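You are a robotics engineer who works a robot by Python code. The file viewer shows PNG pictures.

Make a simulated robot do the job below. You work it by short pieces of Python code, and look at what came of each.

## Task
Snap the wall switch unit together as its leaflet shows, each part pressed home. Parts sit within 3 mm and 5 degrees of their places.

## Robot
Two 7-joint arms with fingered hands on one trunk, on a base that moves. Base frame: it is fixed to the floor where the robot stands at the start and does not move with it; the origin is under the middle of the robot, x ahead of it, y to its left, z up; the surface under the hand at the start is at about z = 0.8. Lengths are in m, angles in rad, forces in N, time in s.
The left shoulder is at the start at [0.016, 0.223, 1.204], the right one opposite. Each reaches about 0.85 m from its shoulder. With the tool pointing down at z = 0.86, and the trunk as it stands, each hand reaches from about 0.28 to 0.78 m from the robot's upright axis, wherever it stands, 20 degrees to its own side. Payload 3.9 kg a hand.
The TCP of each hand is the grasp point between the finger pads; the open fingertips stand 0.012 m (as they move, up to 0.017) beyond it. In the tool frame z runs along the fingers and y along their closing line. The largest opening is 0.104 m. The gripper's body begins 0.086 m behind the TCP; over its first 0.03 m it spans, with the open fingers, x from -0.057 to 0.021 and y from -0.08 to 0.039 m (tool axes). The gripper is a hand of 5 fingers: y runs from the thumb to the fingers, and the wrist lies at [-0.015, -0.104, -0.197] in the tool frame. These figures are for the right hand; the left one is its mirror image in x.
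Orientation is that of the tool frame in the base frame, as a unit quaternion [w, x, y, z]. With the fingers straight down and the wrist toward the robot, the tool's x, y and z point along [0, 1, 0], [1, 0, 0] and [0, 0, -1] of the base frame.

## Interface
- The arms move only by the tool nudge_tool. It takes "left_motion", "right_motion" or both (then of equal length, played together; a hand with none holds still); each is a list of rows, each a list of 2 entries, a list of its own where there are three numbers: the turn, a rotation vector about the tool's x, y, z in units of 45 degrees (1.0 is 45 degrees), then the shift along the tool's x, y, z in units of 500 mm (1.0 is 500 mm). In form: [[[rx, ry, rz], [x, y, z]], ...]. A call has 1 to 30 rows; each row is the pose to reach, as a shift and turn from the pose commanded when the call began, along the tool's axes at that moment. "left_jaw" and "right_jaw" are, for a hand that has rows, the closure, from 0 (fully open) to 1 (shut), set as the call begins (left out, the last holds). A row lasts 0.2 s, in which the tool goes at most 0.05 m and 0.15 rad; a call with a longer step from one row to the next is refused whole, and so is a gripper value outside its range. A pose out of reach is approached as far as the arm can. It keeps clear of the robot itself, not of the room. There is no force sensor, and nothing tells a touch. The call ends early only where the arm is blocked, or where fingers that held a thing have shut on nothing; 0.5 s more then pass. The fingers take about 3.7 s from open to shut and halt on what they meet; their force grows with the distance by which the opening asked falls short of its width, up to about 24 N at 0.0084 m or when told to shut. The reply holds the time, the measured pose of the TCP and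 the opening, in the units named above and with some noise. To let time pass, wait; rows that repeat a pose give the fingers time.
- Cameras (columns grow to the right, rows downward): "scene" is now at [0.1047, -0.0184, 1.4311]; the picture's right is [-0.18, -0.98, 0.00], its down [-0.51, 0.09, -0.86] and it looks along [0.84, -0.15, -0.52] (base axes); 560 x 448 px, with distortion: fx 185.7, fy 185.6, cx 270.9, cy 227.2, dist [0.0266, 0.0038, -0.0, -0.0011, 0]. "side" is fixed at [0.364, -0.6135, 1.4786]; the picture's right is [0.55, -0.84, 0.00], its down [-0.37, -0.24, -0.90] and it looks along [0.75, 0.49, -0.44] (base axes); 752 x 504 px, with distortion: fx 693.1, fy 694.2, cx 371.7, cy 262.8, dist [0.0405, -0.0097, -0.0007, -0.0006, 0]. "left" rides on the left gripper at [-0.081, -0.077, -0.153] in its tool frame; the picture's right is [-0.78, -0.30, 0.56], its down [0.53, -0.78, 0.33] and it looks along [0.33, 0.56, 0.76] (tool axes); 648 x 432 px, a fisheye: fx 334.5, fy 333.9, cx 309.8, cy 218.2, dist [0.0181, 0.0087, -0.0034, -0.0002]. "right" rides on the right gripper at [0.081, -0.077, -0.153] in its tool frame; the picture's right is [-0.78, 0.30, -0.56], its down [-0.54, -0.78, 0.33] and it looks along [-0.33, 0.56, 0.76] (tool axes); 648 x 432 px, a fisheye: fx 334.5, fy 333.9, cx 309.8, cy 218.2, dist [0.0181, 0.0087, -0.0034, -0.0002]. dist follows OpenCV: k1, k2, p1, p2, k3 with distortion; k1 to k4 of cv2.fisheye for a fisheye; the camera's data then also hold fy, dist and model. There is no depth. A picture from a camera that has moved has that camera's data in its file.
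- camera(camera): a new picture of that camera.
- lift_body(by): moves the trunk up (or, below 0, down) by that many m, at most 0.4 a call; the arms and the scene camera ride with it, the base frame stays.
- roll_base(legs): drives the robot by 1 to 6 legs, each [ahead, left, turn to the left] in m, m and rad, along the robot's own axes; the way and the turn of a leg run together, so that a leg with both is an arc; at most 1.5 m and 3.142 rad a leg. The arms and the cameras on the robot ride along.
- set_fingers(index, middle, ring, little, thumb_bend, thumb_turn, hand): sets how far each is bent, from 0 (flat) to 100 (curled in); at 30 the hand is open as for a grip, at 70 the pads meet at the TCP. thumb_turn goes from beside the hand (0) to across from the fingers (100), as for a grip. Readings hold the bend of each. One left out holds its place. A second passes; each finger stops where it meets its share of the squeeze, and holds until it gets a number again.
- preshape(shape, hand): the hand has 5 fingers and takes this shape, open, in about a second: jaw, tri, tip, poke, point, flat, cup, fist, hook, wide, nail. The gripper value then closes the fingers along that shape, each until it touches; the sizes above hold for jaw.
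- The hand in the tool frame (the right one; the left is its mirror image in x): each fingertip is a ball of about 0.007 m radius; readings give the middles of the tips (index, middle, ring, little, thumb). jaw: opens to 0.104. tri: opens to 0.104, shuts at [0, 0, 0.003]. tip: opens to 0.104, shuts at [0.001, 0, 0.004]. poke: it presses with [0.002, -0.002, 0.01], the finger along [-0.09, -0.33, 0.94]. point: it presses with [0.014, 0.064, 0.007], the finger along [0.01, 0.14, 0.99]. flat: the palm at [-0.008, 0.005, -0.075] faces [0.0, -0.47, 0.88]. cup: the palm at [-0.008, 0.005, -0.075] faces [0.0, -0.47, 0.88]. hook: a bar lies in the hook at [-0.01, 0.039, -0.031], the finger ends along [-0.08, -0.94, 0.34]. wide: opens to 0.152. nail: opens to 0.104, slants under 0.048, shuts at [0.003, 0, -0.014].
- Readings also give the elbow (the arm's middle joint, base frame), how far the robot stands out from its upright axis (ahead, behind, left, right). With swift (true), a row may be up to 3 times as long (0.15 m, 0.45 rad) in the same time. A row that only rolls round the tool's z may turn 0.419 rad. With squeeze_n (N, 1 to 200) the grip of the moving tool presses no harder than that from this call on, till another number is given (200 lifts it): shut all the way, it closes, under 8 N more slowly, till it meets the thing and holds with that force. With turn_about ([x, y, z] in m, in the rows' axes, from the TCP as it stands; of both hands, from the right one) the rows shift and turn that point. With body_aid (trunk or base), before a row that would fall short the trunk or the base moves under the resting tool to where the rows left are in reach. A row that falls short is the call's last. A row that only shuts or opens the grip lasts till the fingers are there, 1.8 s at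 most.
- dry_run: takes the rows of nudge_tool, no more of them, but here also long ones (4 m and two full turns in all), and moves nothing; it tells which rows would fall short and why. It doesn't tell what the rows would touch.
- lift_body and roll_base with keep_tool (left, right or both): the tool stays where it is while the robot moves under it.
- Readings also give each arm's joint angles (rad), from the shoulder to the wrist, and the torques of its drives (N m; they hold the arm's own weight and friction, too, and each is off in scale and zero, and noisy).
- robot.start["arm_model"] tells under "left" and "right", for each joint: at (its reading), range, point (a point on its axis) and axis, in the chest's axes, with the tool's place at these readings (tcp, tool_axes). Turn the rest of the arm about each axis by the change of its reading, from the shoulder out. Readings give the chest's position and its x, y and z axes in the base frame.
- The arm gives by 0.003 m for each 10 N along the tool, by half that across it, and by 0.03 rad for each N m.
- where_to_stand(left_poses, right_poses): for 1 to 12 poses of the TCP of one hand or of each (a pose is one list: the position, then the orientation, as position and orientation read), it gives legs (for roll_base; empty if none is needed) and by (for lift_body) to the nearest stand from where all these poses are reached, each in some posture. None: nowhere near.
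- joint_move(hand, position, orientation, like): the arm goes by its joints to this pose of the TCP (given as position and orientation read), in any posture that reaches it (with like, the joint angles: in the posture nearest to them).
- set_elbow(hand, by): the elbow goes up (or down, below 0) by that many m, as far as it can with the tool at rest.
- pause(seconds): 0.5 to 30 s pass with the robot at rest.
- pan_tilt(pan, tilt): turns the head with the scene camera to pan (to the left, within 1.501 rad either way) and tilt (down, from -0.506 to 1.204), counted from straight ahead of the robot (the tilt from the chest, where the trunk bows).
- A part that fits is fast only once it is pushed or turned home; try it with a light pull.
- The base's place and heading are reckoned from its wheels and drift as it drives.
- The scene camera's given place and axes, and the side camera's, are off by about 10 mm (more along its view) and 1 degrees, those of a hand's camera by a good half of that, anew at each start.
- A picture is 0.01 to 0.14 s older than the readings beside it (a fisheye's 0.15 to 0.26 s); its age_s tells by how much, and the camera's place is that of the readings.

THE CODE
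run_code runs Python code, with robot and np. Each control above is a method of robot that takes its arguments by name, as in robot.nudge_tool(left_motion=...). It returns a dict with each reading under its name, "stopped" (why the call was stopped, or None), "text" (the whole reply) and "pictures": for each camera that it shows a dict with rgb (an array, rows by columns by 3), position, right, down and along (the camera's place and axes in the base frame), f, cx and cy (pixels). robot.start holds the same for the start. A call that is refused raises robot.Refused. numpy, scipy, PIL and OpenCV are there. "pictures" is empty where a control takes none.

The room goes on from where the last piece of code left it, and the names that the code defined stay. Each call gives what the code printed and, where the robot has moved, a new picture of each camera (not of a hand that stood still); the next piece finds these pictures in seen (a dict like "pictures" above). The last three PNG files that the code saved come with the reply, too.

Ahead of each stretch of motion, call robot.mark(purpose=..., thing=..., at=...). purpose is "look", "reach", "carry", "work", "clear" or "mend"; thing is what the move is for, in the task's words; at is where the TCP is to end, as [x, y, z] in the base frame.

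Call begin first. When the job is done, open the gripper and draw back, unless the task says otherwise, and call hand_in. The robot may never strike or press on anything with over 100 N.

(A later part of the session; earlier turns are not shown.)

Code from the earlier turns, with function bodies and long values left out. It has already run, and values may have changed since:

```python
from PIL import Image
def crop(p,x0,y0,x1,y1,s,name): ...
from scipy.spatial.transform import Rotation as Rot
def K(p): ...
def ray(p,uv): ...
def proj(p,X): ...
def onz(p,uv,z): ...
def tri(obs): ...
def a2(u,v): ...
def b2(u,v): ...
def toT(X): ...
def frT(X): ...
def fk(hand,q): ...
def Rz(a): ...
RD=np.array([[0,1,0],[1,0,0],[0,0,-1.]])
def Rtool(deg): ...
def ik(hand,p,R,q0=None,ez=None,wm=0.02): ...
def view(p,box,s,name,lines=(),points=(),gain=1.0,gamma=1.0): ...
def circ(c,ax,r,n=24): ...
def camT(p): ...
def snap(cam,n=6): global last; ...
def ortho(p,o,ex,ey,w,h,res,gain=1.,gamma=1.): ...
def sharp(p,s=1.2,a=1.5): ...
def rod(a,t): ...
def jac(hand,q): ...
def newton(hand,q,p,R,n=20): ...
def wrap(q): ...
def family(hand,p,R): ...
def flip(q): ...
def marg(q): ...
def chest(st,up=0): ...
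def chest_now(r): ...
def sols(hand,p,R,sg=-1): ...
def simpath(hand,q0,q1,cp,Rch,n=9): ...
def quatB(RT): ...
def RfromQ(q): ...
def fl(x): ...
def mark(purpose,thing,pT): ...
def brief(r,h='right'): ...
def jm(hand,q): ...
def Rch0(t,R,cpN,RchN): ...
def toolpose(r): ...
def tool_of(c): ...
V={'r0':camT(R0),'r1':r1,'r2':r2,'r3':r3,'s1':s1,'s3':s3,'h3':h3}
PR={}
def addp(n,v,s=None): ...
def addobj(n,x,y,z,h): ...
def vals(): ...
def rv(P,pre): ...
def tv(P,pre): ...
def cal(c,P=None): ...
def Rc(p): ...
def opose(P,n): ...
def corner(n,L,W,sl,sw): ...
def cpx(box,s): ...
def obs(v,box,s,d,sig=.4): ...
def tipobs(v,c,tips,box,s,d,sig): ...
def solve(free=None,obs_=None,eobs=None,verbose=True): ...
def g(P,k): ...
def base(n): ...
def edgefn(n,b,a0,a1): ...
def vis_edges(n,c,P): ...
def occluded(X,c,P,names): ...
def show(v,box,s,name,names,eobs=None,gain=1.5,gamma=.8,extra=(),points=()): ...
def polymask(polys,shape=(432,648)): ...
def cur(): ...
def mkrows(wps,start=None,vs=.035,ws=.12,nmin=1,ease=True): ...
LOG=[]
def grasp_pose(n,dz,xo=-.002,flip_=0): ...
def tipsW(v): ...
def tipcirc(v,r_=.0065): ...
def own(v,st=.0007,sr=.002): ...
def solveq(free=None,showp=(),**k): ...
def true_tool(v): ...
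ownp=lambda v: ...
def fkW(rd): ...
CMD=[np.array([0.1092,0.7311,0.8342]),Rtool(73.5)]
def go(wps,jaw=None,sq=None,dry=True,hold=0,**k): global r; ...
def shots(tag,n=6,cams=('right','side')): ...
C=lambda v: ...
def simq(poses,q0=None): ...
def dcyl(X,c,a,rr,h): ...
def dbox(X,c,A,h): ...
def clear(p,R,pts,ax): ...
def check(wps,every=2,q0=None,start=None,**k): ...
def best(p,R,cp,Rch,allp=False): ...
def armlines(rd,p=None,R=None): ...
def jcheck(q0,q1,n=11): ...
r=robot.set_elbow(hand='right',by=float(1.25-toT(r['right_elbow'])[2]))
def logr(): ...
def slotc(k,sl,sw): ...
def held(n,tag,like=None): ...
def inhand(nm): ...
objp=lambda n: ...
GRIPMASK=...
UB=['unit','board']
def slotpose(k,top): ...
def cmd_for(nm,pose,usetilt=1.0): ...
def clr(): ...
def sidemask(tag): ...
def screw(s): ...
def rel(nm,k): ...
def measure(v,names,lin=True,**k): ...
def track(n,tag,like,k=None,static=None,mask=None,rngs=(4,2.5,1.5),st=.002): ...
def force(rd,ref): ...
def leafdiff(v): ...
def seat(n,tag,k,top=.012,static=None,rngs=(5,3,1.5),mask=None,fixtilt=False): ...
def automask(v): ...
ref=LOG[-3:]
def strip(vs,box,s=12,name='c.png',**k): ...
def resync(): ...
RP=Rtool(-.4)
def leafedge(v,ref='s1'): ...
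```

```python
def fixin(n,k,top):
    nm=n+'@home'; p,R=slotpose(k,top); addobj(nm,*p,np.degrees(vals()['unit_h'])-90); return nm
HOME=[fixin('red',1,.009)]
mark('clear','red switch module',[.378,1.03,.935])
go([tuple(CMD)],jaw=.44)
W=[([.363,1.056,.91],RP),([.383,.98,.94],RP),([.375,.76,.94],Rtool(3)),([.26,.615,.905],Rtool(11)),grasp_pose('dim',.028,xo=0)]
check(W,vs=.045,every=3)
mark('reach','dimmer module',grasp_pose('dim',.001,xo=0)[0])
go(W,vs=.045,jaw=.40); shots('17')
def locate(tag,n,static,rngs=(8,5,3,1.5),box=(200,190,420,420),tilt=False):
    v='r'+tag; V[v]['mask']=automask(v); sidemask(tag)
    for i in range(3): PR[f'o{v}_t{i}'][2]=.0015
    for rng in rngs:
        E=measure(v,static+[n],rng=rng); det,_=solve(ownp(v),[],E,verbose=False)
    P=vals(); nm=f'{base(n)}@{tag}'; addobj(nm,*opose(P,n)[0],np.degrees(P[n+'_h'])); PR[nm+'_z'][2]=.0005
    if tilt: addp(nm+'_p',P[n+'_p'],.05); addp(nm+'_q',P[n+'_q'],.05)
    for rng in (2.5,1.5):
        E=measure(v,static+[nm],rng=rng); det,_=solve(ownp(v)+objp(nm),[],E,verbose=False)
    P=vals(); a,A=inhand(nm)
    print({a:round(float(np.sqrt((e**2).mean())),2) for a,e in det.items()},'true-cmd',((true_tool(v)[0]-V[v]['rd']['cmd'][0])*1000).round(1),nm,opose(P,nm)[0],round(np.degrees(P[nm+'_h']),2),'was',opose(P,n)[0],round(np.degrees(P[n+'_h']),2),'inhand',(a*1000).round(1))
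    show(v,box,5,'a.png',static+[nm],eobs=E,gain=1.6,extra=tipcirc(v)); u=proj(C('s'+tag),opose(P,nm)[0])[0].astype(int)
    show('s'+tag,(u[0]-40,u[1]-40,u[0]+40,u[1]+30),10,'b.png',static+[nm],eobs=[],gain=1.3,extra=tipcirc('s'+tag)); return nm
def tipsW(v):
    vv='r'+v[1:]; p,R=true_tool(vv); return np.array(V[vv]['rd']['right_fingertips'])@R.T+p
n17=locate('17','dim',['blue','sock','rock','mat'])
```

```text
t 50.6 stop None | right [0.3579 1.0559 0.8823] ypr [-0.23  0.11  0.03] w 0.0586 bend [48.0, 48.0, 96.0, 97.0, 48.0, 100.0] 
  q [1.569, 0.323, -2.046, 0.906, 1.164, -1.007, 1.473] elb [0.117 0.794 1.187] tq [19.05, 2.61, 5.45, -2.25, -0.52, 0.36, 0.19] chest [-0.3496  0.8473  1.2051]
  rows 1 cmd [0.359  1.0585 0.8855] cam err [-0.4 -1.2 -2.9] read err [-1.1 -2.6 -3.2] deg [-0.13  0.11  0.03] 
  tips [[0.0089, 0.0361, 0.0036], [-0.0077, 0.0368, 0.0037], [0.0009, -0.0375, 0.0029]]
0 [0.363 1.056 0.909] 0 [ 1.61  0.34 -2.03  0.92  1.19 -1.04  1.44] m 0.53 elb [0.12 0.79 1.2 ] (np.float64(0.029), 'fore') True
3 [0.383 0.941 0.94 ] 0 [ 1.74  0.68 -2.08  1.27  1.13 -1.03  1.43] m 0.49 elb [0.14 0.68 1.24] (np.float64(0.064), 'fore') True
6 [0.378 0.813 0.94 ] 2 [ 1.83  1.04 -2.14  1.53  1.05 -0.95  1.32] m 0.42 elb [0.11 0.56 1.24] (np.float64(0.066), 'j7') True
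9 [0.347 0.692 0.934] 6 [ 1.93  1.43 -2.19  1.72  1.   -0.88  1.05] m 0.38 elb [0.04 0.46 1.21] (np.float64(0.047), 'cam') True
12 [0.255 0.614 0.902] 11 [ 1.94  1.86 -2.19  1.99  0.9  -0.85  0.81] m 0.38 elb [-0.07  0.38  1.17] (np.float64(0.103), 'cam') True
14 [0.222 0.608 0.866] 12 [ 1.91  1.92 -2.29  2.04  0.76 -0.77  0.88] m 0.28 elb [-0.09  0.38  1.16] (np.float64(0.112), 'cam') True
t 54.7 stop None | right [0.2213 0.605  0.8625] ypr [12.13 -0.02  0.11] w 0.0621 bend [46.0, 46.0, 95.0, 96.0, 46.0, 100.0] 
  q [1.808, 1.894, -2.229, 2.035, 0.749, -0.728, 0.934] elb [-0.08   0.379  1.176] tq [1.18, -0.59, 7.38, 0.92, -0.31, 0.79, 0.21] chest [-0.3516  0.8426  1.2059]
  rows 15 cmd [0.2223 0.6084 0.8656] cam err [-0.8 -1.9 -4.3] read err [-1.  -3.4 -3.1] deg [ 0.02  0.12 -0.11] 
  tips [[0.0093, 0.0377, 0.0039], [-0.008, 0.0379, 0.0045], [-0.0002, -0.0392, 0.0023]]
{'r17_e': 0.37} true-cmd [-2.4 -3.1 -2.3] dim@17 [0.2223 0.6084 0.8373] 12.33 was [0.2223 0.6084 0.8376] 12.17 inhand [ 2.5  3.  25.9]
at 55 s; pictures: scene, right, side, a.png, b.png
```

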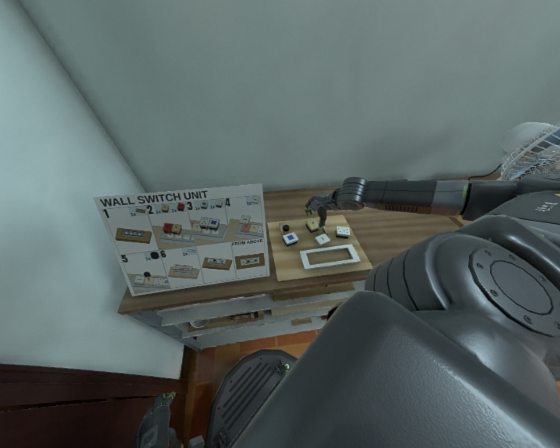

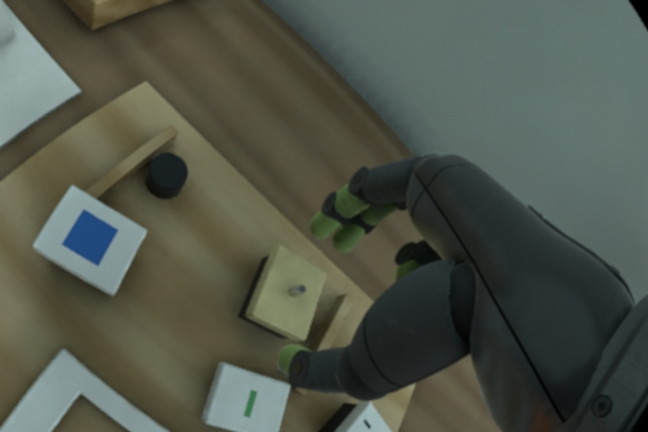

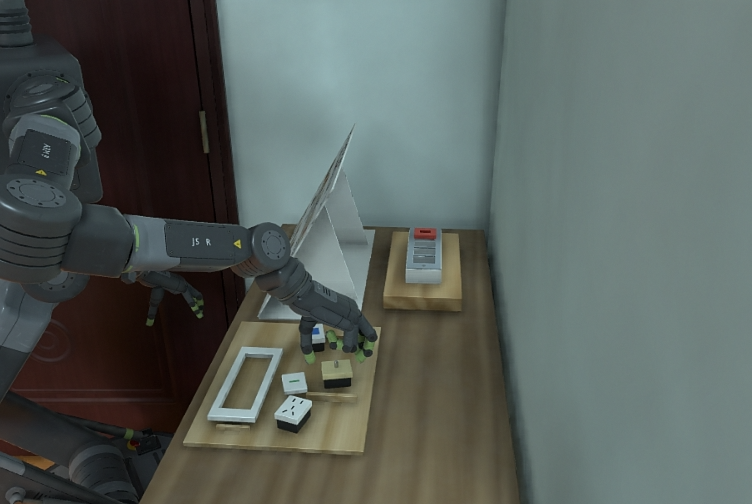

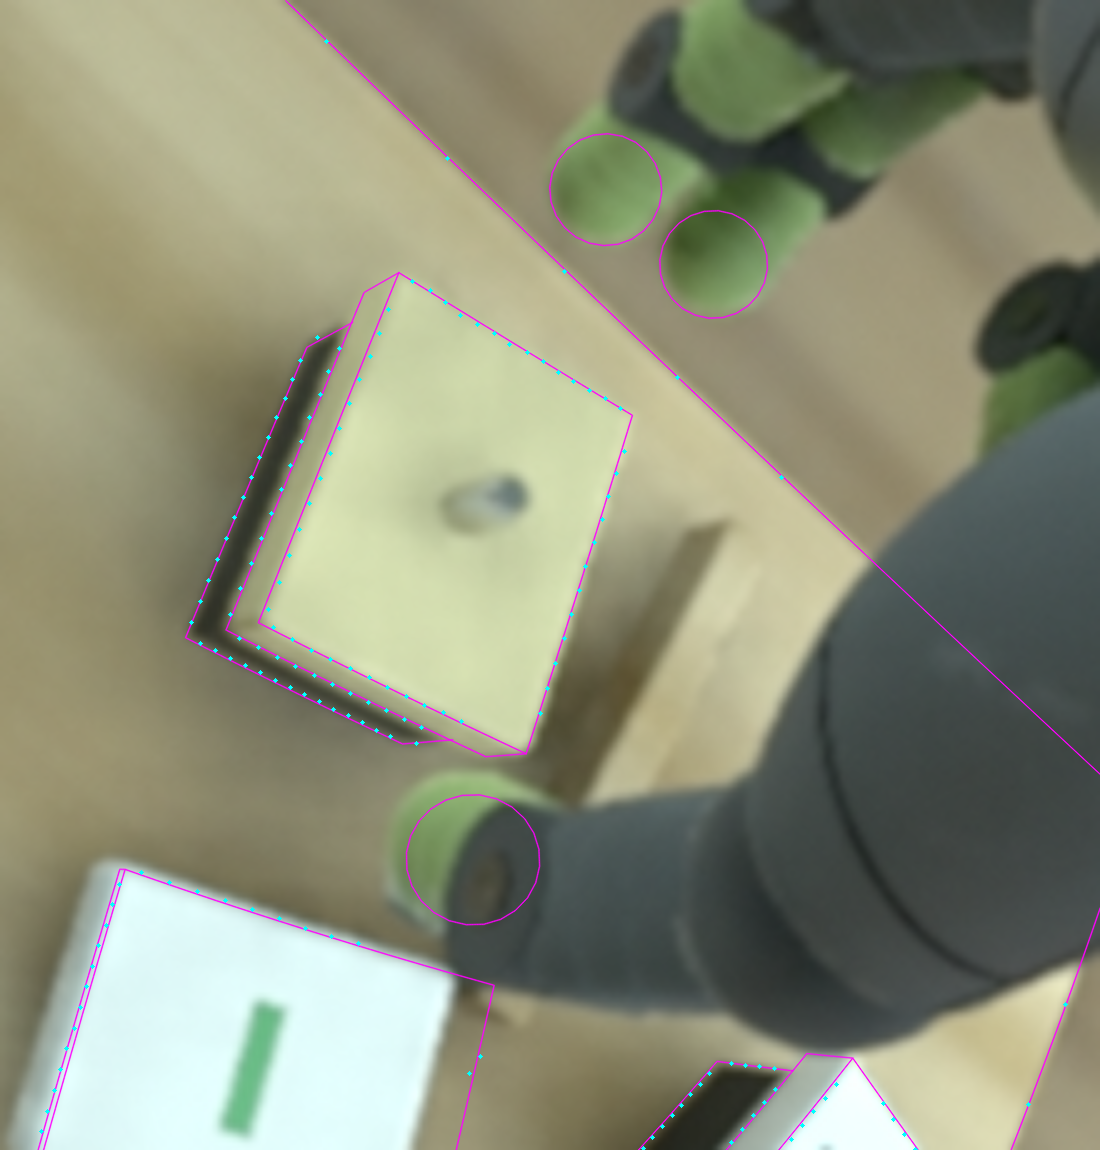

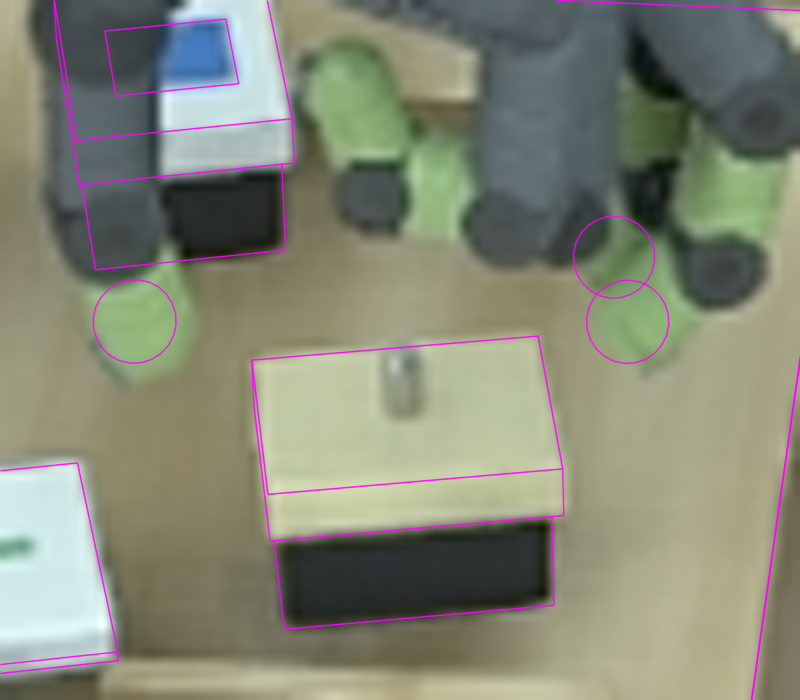

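```python
def cmd_grasp(nm,inh=(0,-.001,.0008),dh=0):
    v='r'+nm.split('@')[1]; pt,Rt=true_tool(v); pc,Rcm=V[v]['rd']['cmd']; P=vals(); q=opose(P,nm)[0]
    R=Rtool(np.degrees(P[nm+'_h'])+dh); return q-R@np.array(inh)+(pc-pt),R
go([cmd_grasp(n17,(0,-.0005,.001))],vs=.012)
go([tuple(CMD)],jaw=1.0,sq=10); shots('18')
n18=track('dim','18',None,None,['blue','sock','mat'],rngs=(6,4,2.5,1.5)); print(inhand(n18))
```

```text
t 55.8 stop None | right [0.2243 0.6094 0.8372] ypr [12.13  0.11  0.02] w 0.0621 bend [46.0, 46.0, 95.0, 96.0, 46.0, 100.0] 
  q [1.681, 1.805, -2.234, 1.988, 0.625, -0.637, 1.119] elb [-0.055  0.387  1.186] tq [2.02, 1.77, 7.23, 1.13, -0.35, 0.68, 0.21] chest [-0.3523  0.8449  1.2071]
  rows 4 cmd [0.2252 0.6116 0.8406] cam err [-2.  -2.6 -3.4] read err [-1.  -2.2 -3.4] deg [ 0.01  0.19 -0.28] 
  tips [[0.0093, 0.0377, 0.0039], [-0.008, 0.0379, 0.0045], [-0.0002, -0.0392, 0.0023]]
t 57.6 stop None | right [0.224  0.6095 0.8375] ypr [12.13 -0.02  0.11] w 0.0421 bend [54.0, 55.0, 99.0, 100.0, 53.0, 100.0] 
  q [1.682, 1.806, -2.234, 1.99, 0.627, -0.637, 1.117] elb [-0.059  0.386  1.189] tq [1.54, 1.34, 7.38, 0.98, -0.26, 0.64, 0.19] chest [-0.3525  0.8448  1.207 ]
  rows 1 cmd [0.2252 0.6116 0.8406] cam err [-2.3 -2.7 -3.1] read err [-1.2 -2.2 -3.1] deg [ 0.07  0.16 -0.31] 
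  tips [[0.009, 0.027, 0.0042], [-0.0082, 0.0269, 0.0023], [-0.0005, -0.0295, 0.003]]
{'r18_e': 0.43, 's18_e': 0.48} true-cmd [-1.5 -1.7 -2. ]
(array([-0.0013, -0.0004,  0.0009]), array([[ 0.0042,  1.    , -0.0061],
       [ 1.    , -0.0042,  0.0058],
       [ 0.0058, -0.0062, -1.    ]]))
at 58 s; pictures: scene, right, side, a.png, b.png
```

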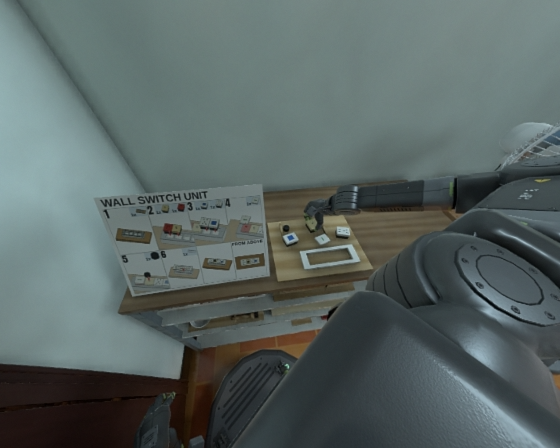

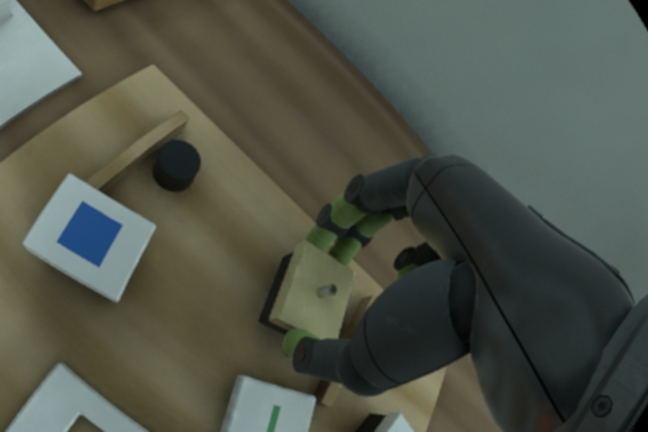

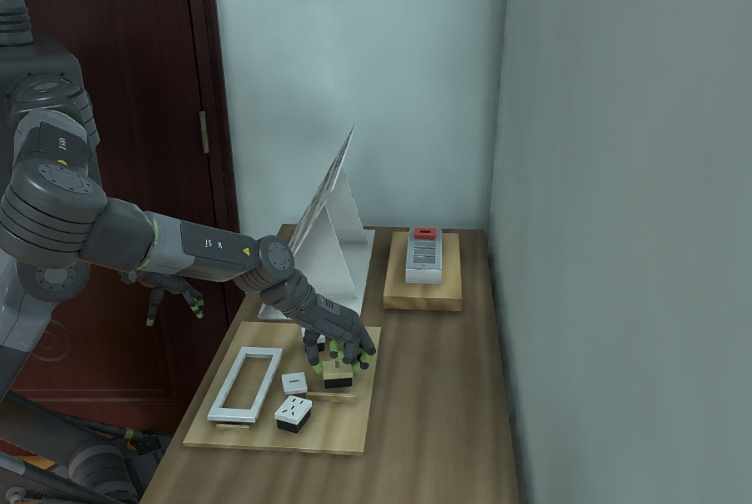

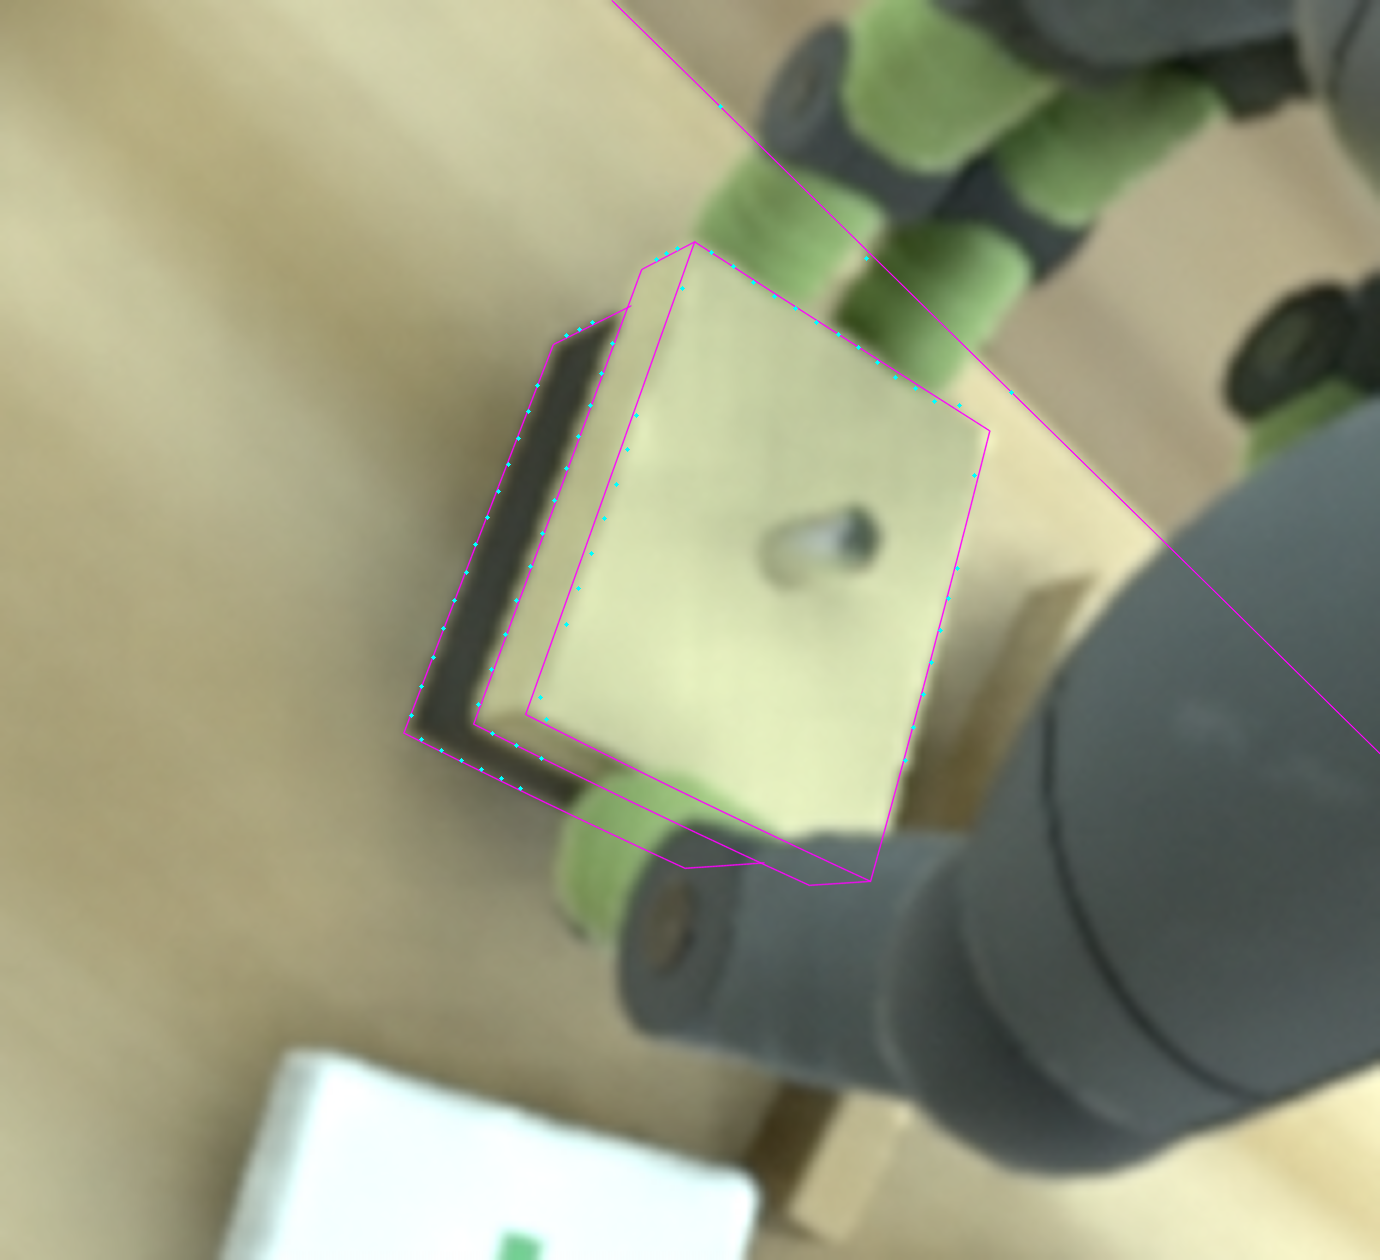

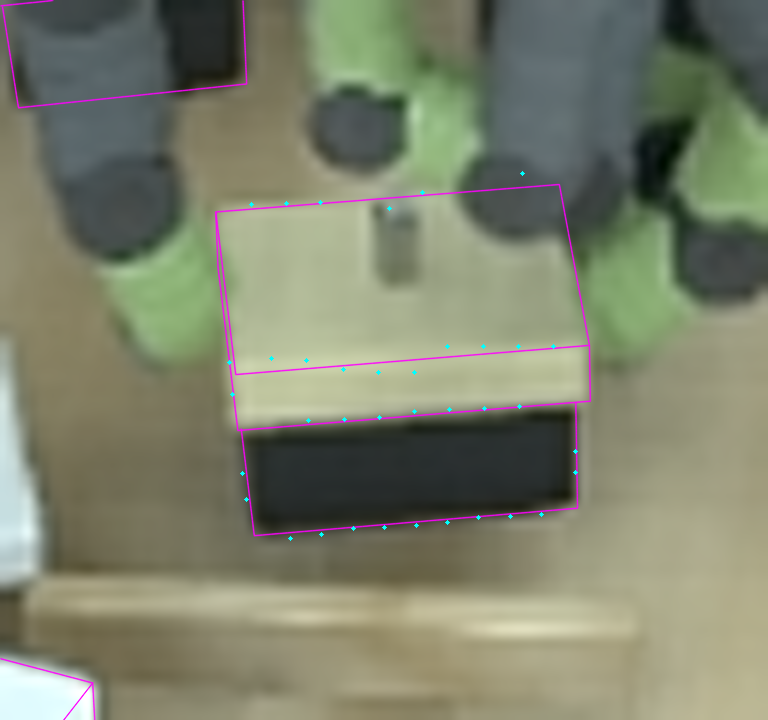

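```python
OFFU=np.array([-.0005,.0003,-.0025])
def hover_cmd(nm,pose):
    a,A=inhand(nm); R=pose[1]@A.T; w=Rot.from_matrix(R@RD.T).as_rotvec(); w[:2]*=.5; R=Rot.from_rotvec(w).as_matrix()@RD
    return pose[0]-R@a-OFFU,R
T=hover_cmd(n18,slotpose(2,.0277+.006)); T=(T[0]+[0,-.0008,0],T[1])
W=[(CMD[0]+[.002,0,.04],CMD[1]),([.29,.63,.925],Rtool(10)),([.375,.76,.945],Rtool(3)),([.378,.96,.94],RP),(T[0]+[.003,-.004,.015],T[1]),T]
check(W,vs=.045,every=2);
```

```text
0 [0.226 0.611 0.865] 12 [ 1.67  1.84 -2.14  2.02  0.73 -0.7   1.01] m 0.43 elb [-0.07  0.38  1.19] (np.float64(0.108), 'cam') True
2 [0.283 0.627 0.922] 10 [ 1.71  1.73 -1.96  1.91  0.97 -0.84  0.86] m 0.6 elb [-0.03  0.4   1.19] (np.float64(0.085), 'cam') True
4 [0.345 0.686 0.94 ] 6 [ 1.73  1.46 -1.95  1.71  1.01 -0.91  1.  ] m 0.62 elb [0.04 0.45 1.21] (np.float64(0.051), 'cam') True
6 [0.377 0.768 0.945] 3 [ 1.71  1.19 -1.94  1.56  1.01 -0.98  1.17] m 0.63 elb [0.09 0.52 1.22] (np.float64(0.071), 'cam') True
8 [0.386 0.857 0.944] 1 [ 1.68  0.94 -1.92  1.41  1.02 -1.05  1.3 ] m 0.64 elb [0.12 0.59 1.22] (np.float64(0.066), 'wrist') True
10 [0.381 0.946 0.941] 0 [ 1.64  0.69 -1.9   1.24  1.05 -1.1   1.38] m 0.67 elb [0.13 0.67 1.21] (np.float64(0.052), 'elb') True
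12 [0.362 1.017 0.92 ] -1 [ 1.58  0.48 -1.89  1.08  1.05 -1.12  1.45] m 0.67 elb [0.13 0.74 1.2 ] (np.float64(0.034), 'elb') True
13 [0.359 1.022 0.903] -1 [ 1.55  0.46 -1.9   1.06  1.03 -1.1   1.47] m 0.67 elb [0.13 0.75 1.19] (np.float64(0.022), 'fore') True
at 58 s; pictures: none, as the robot has not moved
```

```python
def need_elbow(zlow,want=.010):
    cp,Rch=chest_now(r); e0=fkW(r)[2][3][2]; out=[]
    for o in best(CMD[0],CMD[1],cp,Rch,True):
        if o[2][2]<-1:
            rows,poses=mkrows([(np.r_[CMD[0][:2],zlow],CMD[1])],start=CMD,vs=.01); q,pts,ax,ok=simq(poses,o[2])[-1]; out.append((o[3][2]-e0,clear(*poses[-1],pts,ax)[0]))
    out=np.array(sorted(out)); now=np.interp(0,out[:,0],out[:,1]); ok=out[out[:,1]>=min(want,out[:,1].max())]
    print('clearance at low pose now',round(now,3),'raise by',round(ok[0,0],3)); return now,ok[0,0]
def elbow(zlow):
    global r
    now,by=need_elbow(zlow)
    if now<.008:
        r=robot.set_elbow(hand='right',by=float(by+.004)); brief(r); logr(); need_elbow(zlow)
mark('carry','dimmer module',[.358,1.022,.88])
go(W,vs=.045); elbow(.879); shots('19')
n19=track('dim','19',n18,2,UB+HOME,rngs=(8,5,3,1.5))
```

```text
t 61.6 stop None | right [0.3597 1.0217 0.9007] ypr [-0.71 -0.05 -0.25] w 0.042 bend [54.0, 55.0, 100.0, 100.0, 53.0, 100.0] 
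  q [1.536, 0.478, -1.855, 1.075, 1.002, -1.119, 1.459] elb [0.13  0.745 1.183] tq [18.25, 3.13, 6.77, -1.4, -0.49, 0.45, 0.15] chest [-0.3501  0.8465  1.2063]
  rows 14 cmd [0.3586 1.022  0.9032] cam err [ 1.8  0.5 -3.9] read err [ 1.1 -0.2 -2.5] deg [0.   0.21 0.17] 
  tips [[0.009, 0.027, 0.0042], [-0.0082, 0.0269, 0.0023], [-0.0005, -0.0295, 0.003]]
clearance at low pose now 0.002 raise by 0.019
t 62.5 stop None | right [0.3597 1.0218 0.9004] ypr [-0.59  0.06 -0.22] w 0.042 bend [54.0, 55.0, 100.0, 100.0, 53.0, 100.0] 
  q [1.623, 0.445, -2.049, 1.073, 1.127, -1.035, 1.511] elb [0.128 0.756 1.209] tq [18.4, 2.4, 6.43, -2.1, -0.57, 0.23, 0.15] chest [-0.3502  0.8467  1.2067]
clearance at low pose now 0.012 raise by -0.004
{'r19_e': 0.46, 's19_e': 0.46} true-cmd [ 1.1  1.4 -3.6]
dim@19 top rel [ 1.18  0.54 32.95] bottom rel [1.09 1.27 5.27] ypr [0.3  0.2  1.51] inhand [-1.07 -0.78  0.55]
at 62 s; pictures: scene, right, side, a.png, b.png
```

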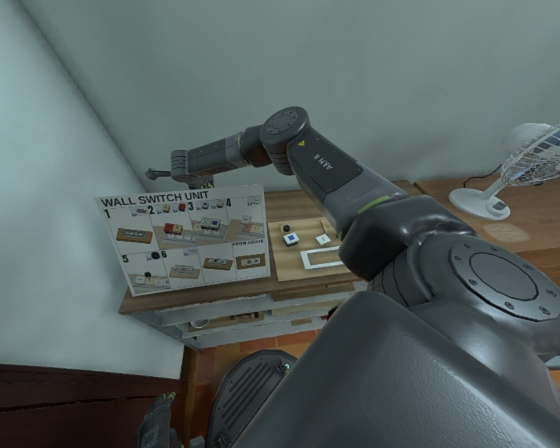

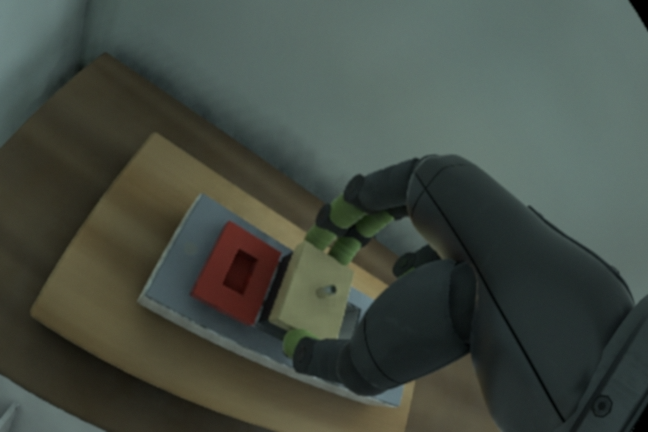

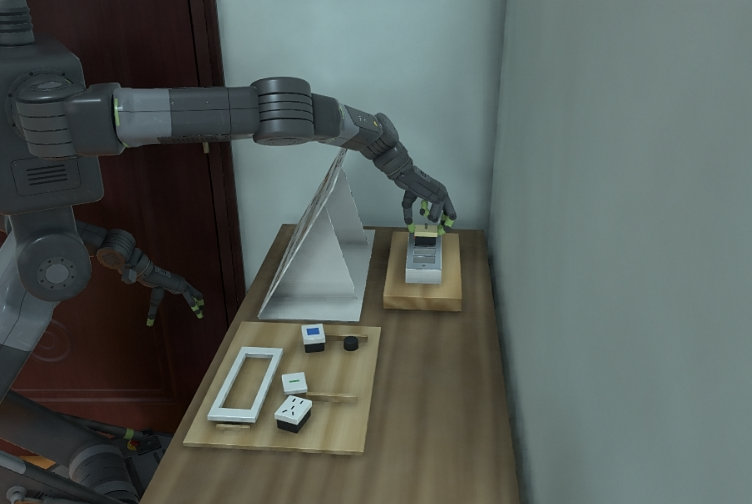

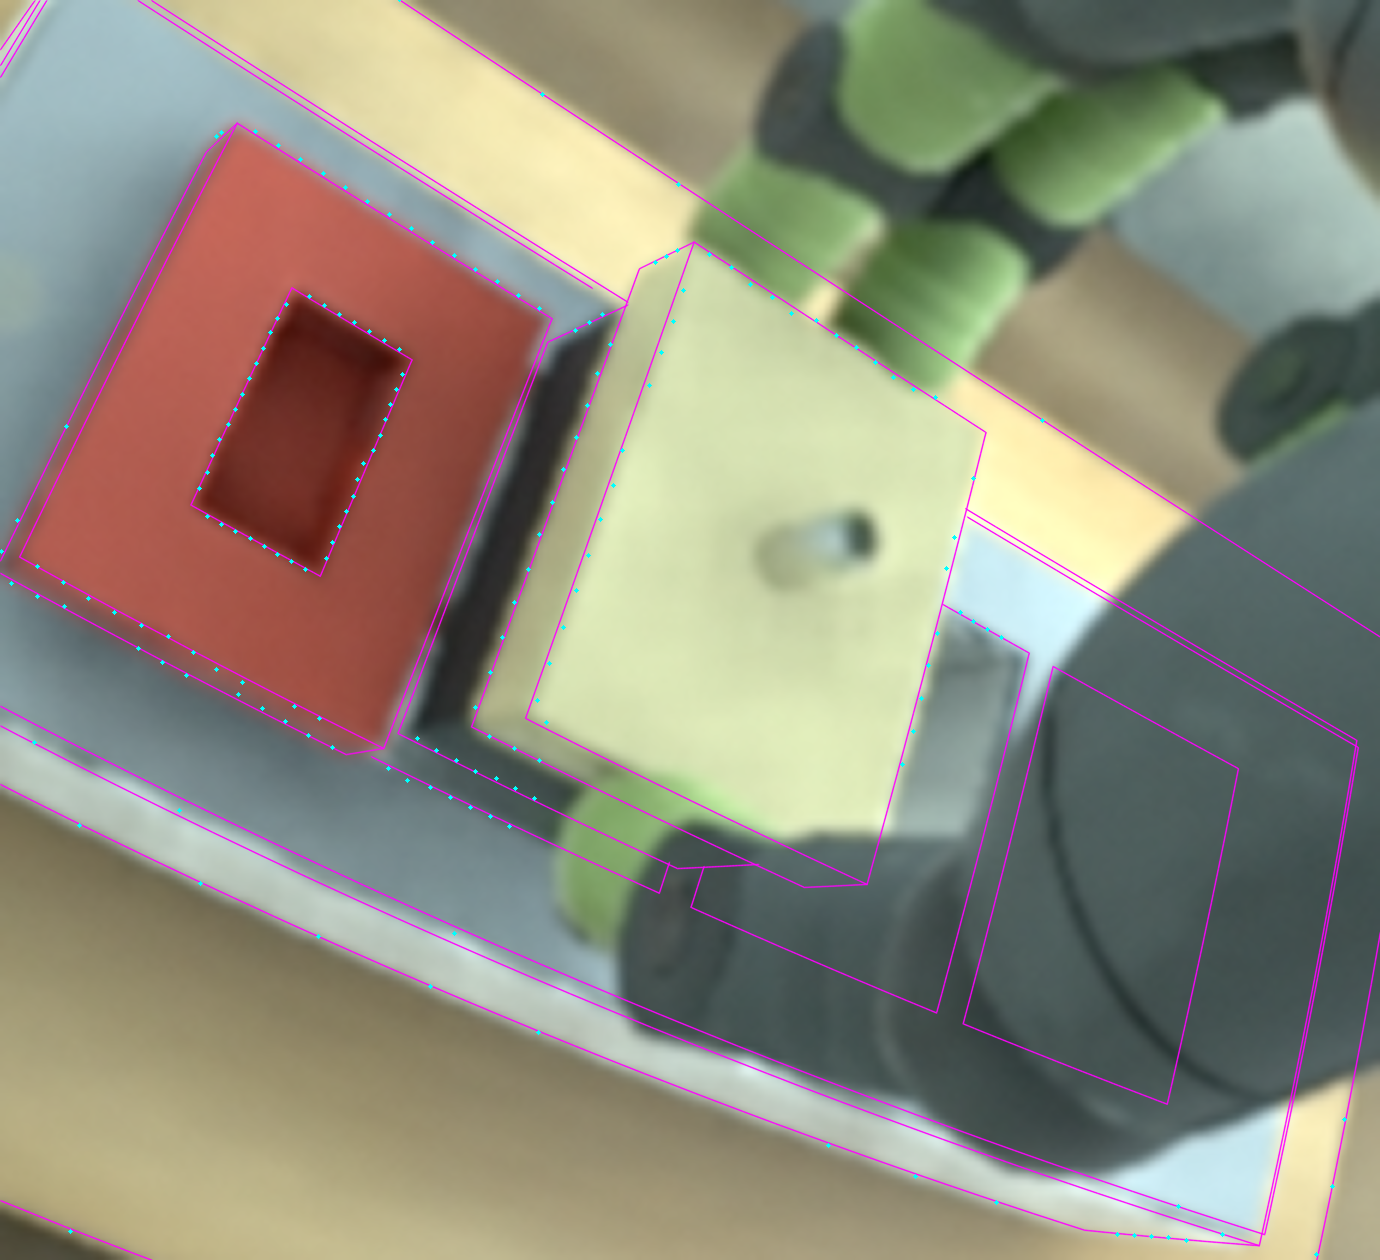

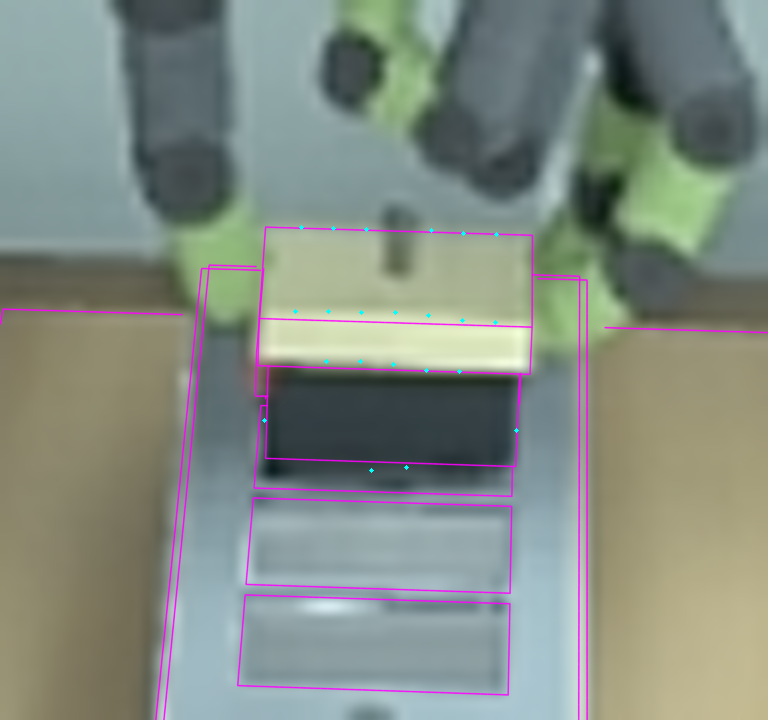

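```python
ref=LOG[-1:]
Rn=Rz(np.radians(-.2))@CMD[1]
go([(CMD[0]+[-.0009,-.0006,-.002],Rn),(CMD[0]+[-.0009,-.0006,-.010],Rn)],vs=.0025); shots('20')
n20=track('dim','20',n19,2,UB+HOME); print('F',force(LOG[-1],ref),clr())
```

```text
t 64.0 stop None | right [0.3592 1.0223 0.8914] ypr [-1.18  0.03 -0.11] w 0.042 bend [54.0, 55.0, 100.0, 100.0, 53.0, 100.0] 
  q [1.607, 0.443, -2.049, 1.075, 1.11, -1.035, 1.536] elb [0.13  0.757 1.203] tq [17.23, 1.81, 5.89, -1.05, -0.26, 0.26, 0.21] chest [-0.3496  0.8467  1.2067]
  rows 6 cmd [0.3577 1.0214 0.8932] cam err [ 0.   0.9 -3.2] read err [ 1.5  1.  -1.8] deg [ 0.02  0.16 -0.17] 
  tips [[0.009, 0.027, 0.0042], [-0.0082, 0.0269, 0.0023], [-0.0005, -0.0295, 0.003]]
{'s20_e': 0.35, 'r20_e': 0.41} true-cmd [-0.3  1.  -1. ]
dim@20 top rel [-0.4  -0.84 24.83] bottom rel [-0.35 -0.7  -2.86] ypr [ 0.07 -0.1   0.29] inhand [-1.46 -0.08  1.2 ]
F [ 1.2 -0.4  1.9] (np.float64(0.021), 'wrist')
at 64 s; pictures: scene, right, side, a.png, b.png
```

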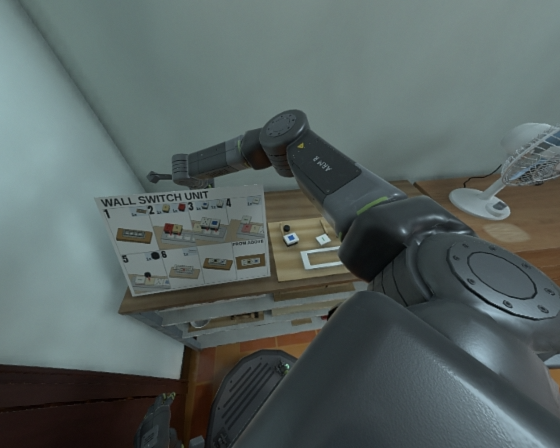

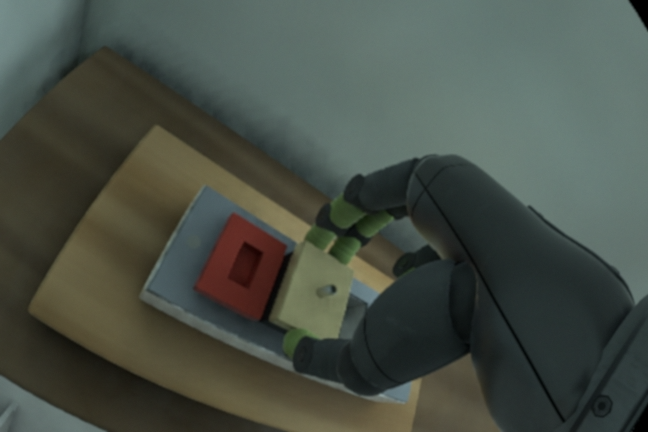

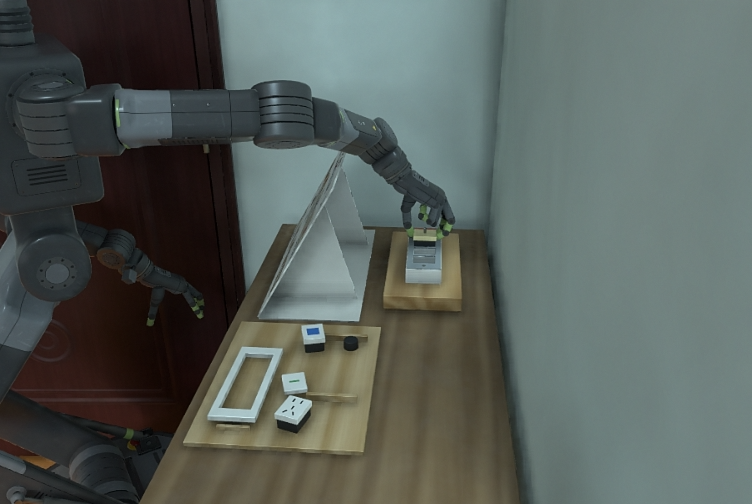

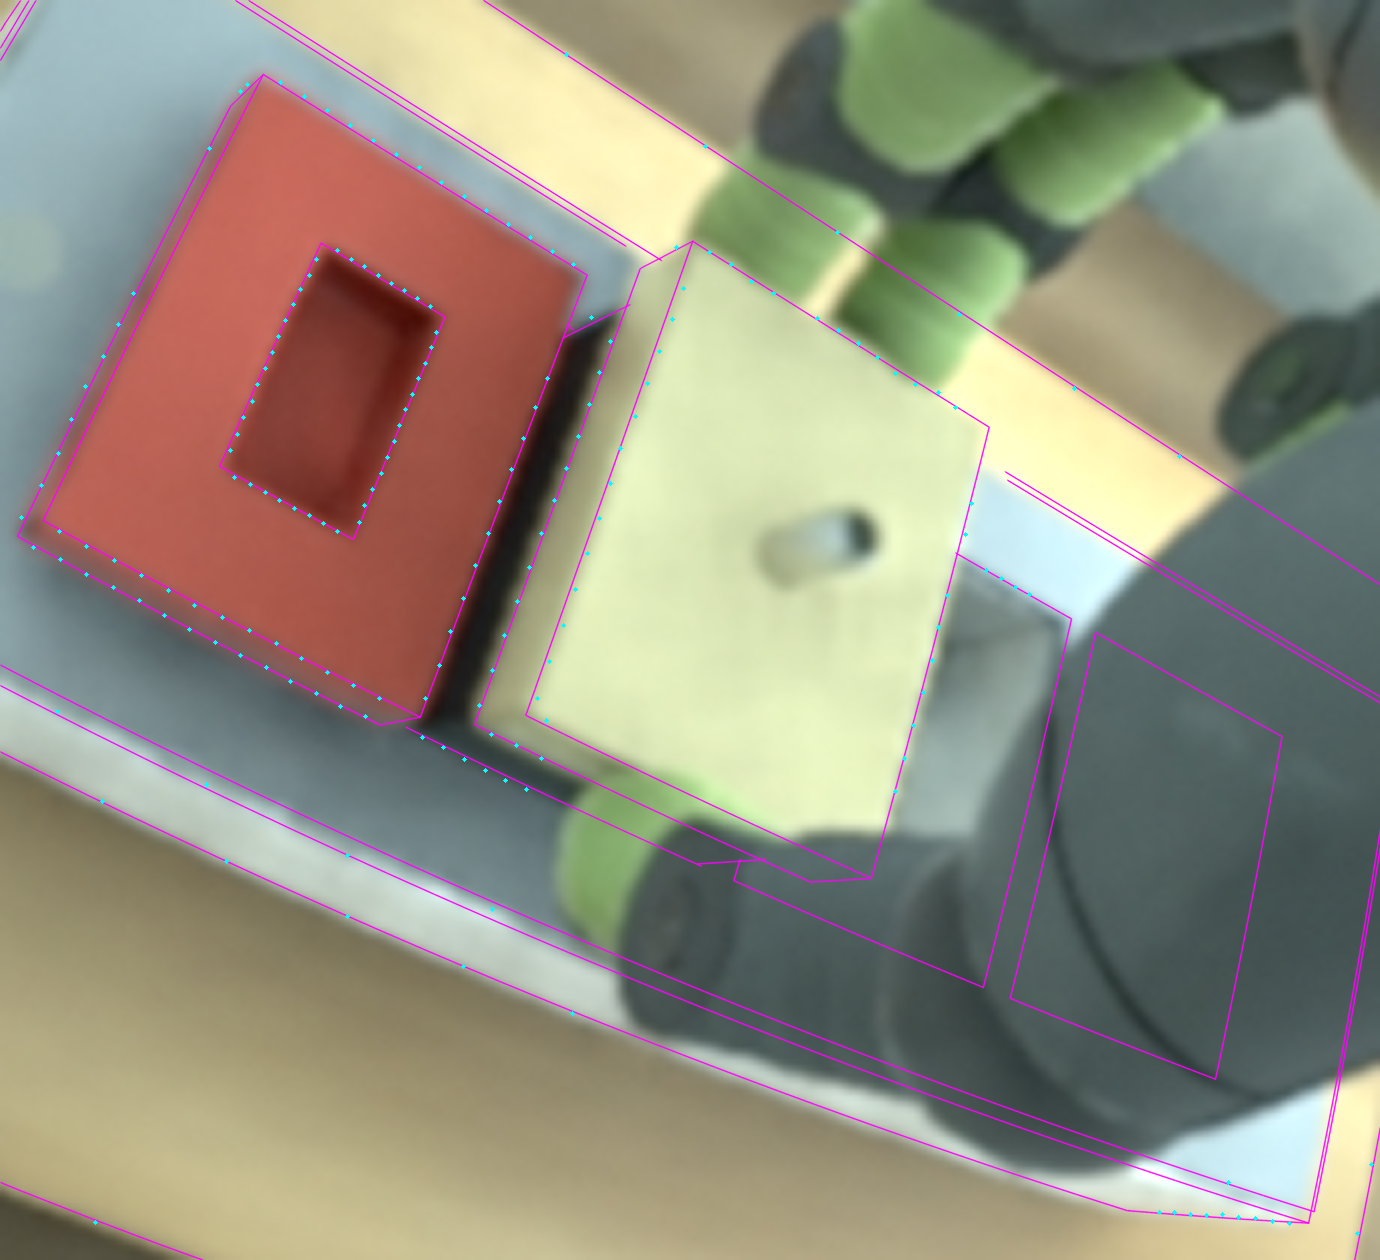

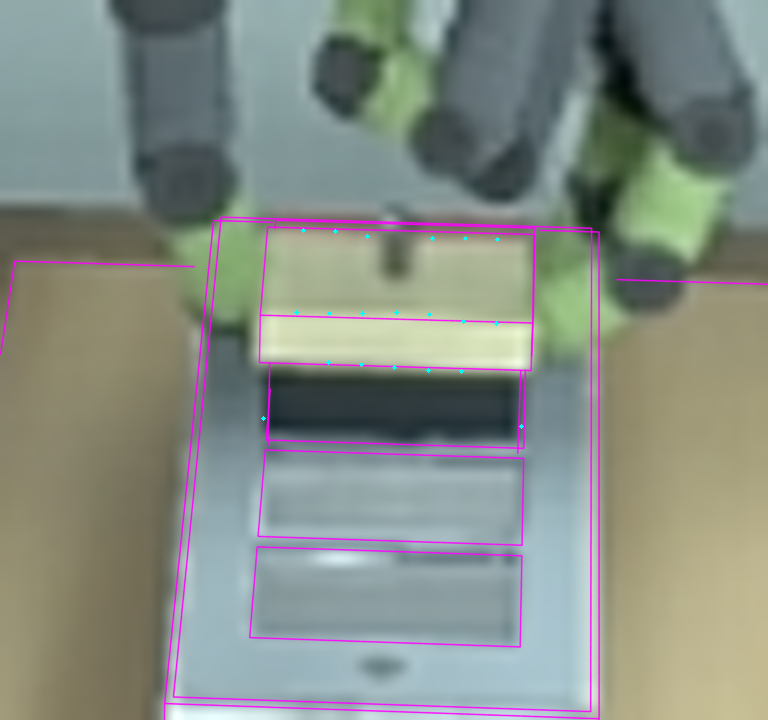

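```python
mark('work','dimmer module',CMD[0]-[0,0,.011])
go([(CMD[0]+[.0004,.0002,-.003],CMD[1]),(CMD[0]+[.0004,.0002,-.0105],CMD[1])],vs=.003); shots('21')
n21=track('dim','21',n20,2,UB+HOME); print('F',force(LOG[-1],ref),clr())
```

```text
t 65.4 stop None | right [0.3576 1.0214 0.8799] ypr [-0.93  0.06 -0.22] w 0.0429 bend [54.0, 54.0, 100.0, 100.0, 54.0, 100.0] 
  q [1.6, 0.429, -2.077, 1.059, 1.117, -1.011, 1.548] elb [0.127 0.763 1.202] tq [17.76, 2.01, 5.89, -0.65, 0.03, 0.37, 0.24] chest [-0.3495  0.8465  1.2062]
  rows 5 cmd [0.3581 1.0216 0.8827] cam err [-0.4  0.2 -3. ] read err [-0.6 -0.2 -2.8] deg [-0.08  0.24 -0.06] 
  tips [[0.0079, 0.0267, 0.0033], [-0.0083, 0.0276, 0.003], [-0.0005, -0.0295, 0.003]]
{'s21_e': 0.45, 'r21_e': 0.38} true-cmd [-0.8  1.8 -3. ]
dim@21 top rel [-0.97  0.26 13.59] bottom rel [ -1.11   0.48 -14.1 ] ypr [-0.03  0.3   0.46] inhand [-1.35 -0.47 -0.08]
F [ 2.3 -0.4  1.5] (np.float64(0.013), 'wrist')
at 65 s; pictures: scene, right, side, a.png, b.png
```

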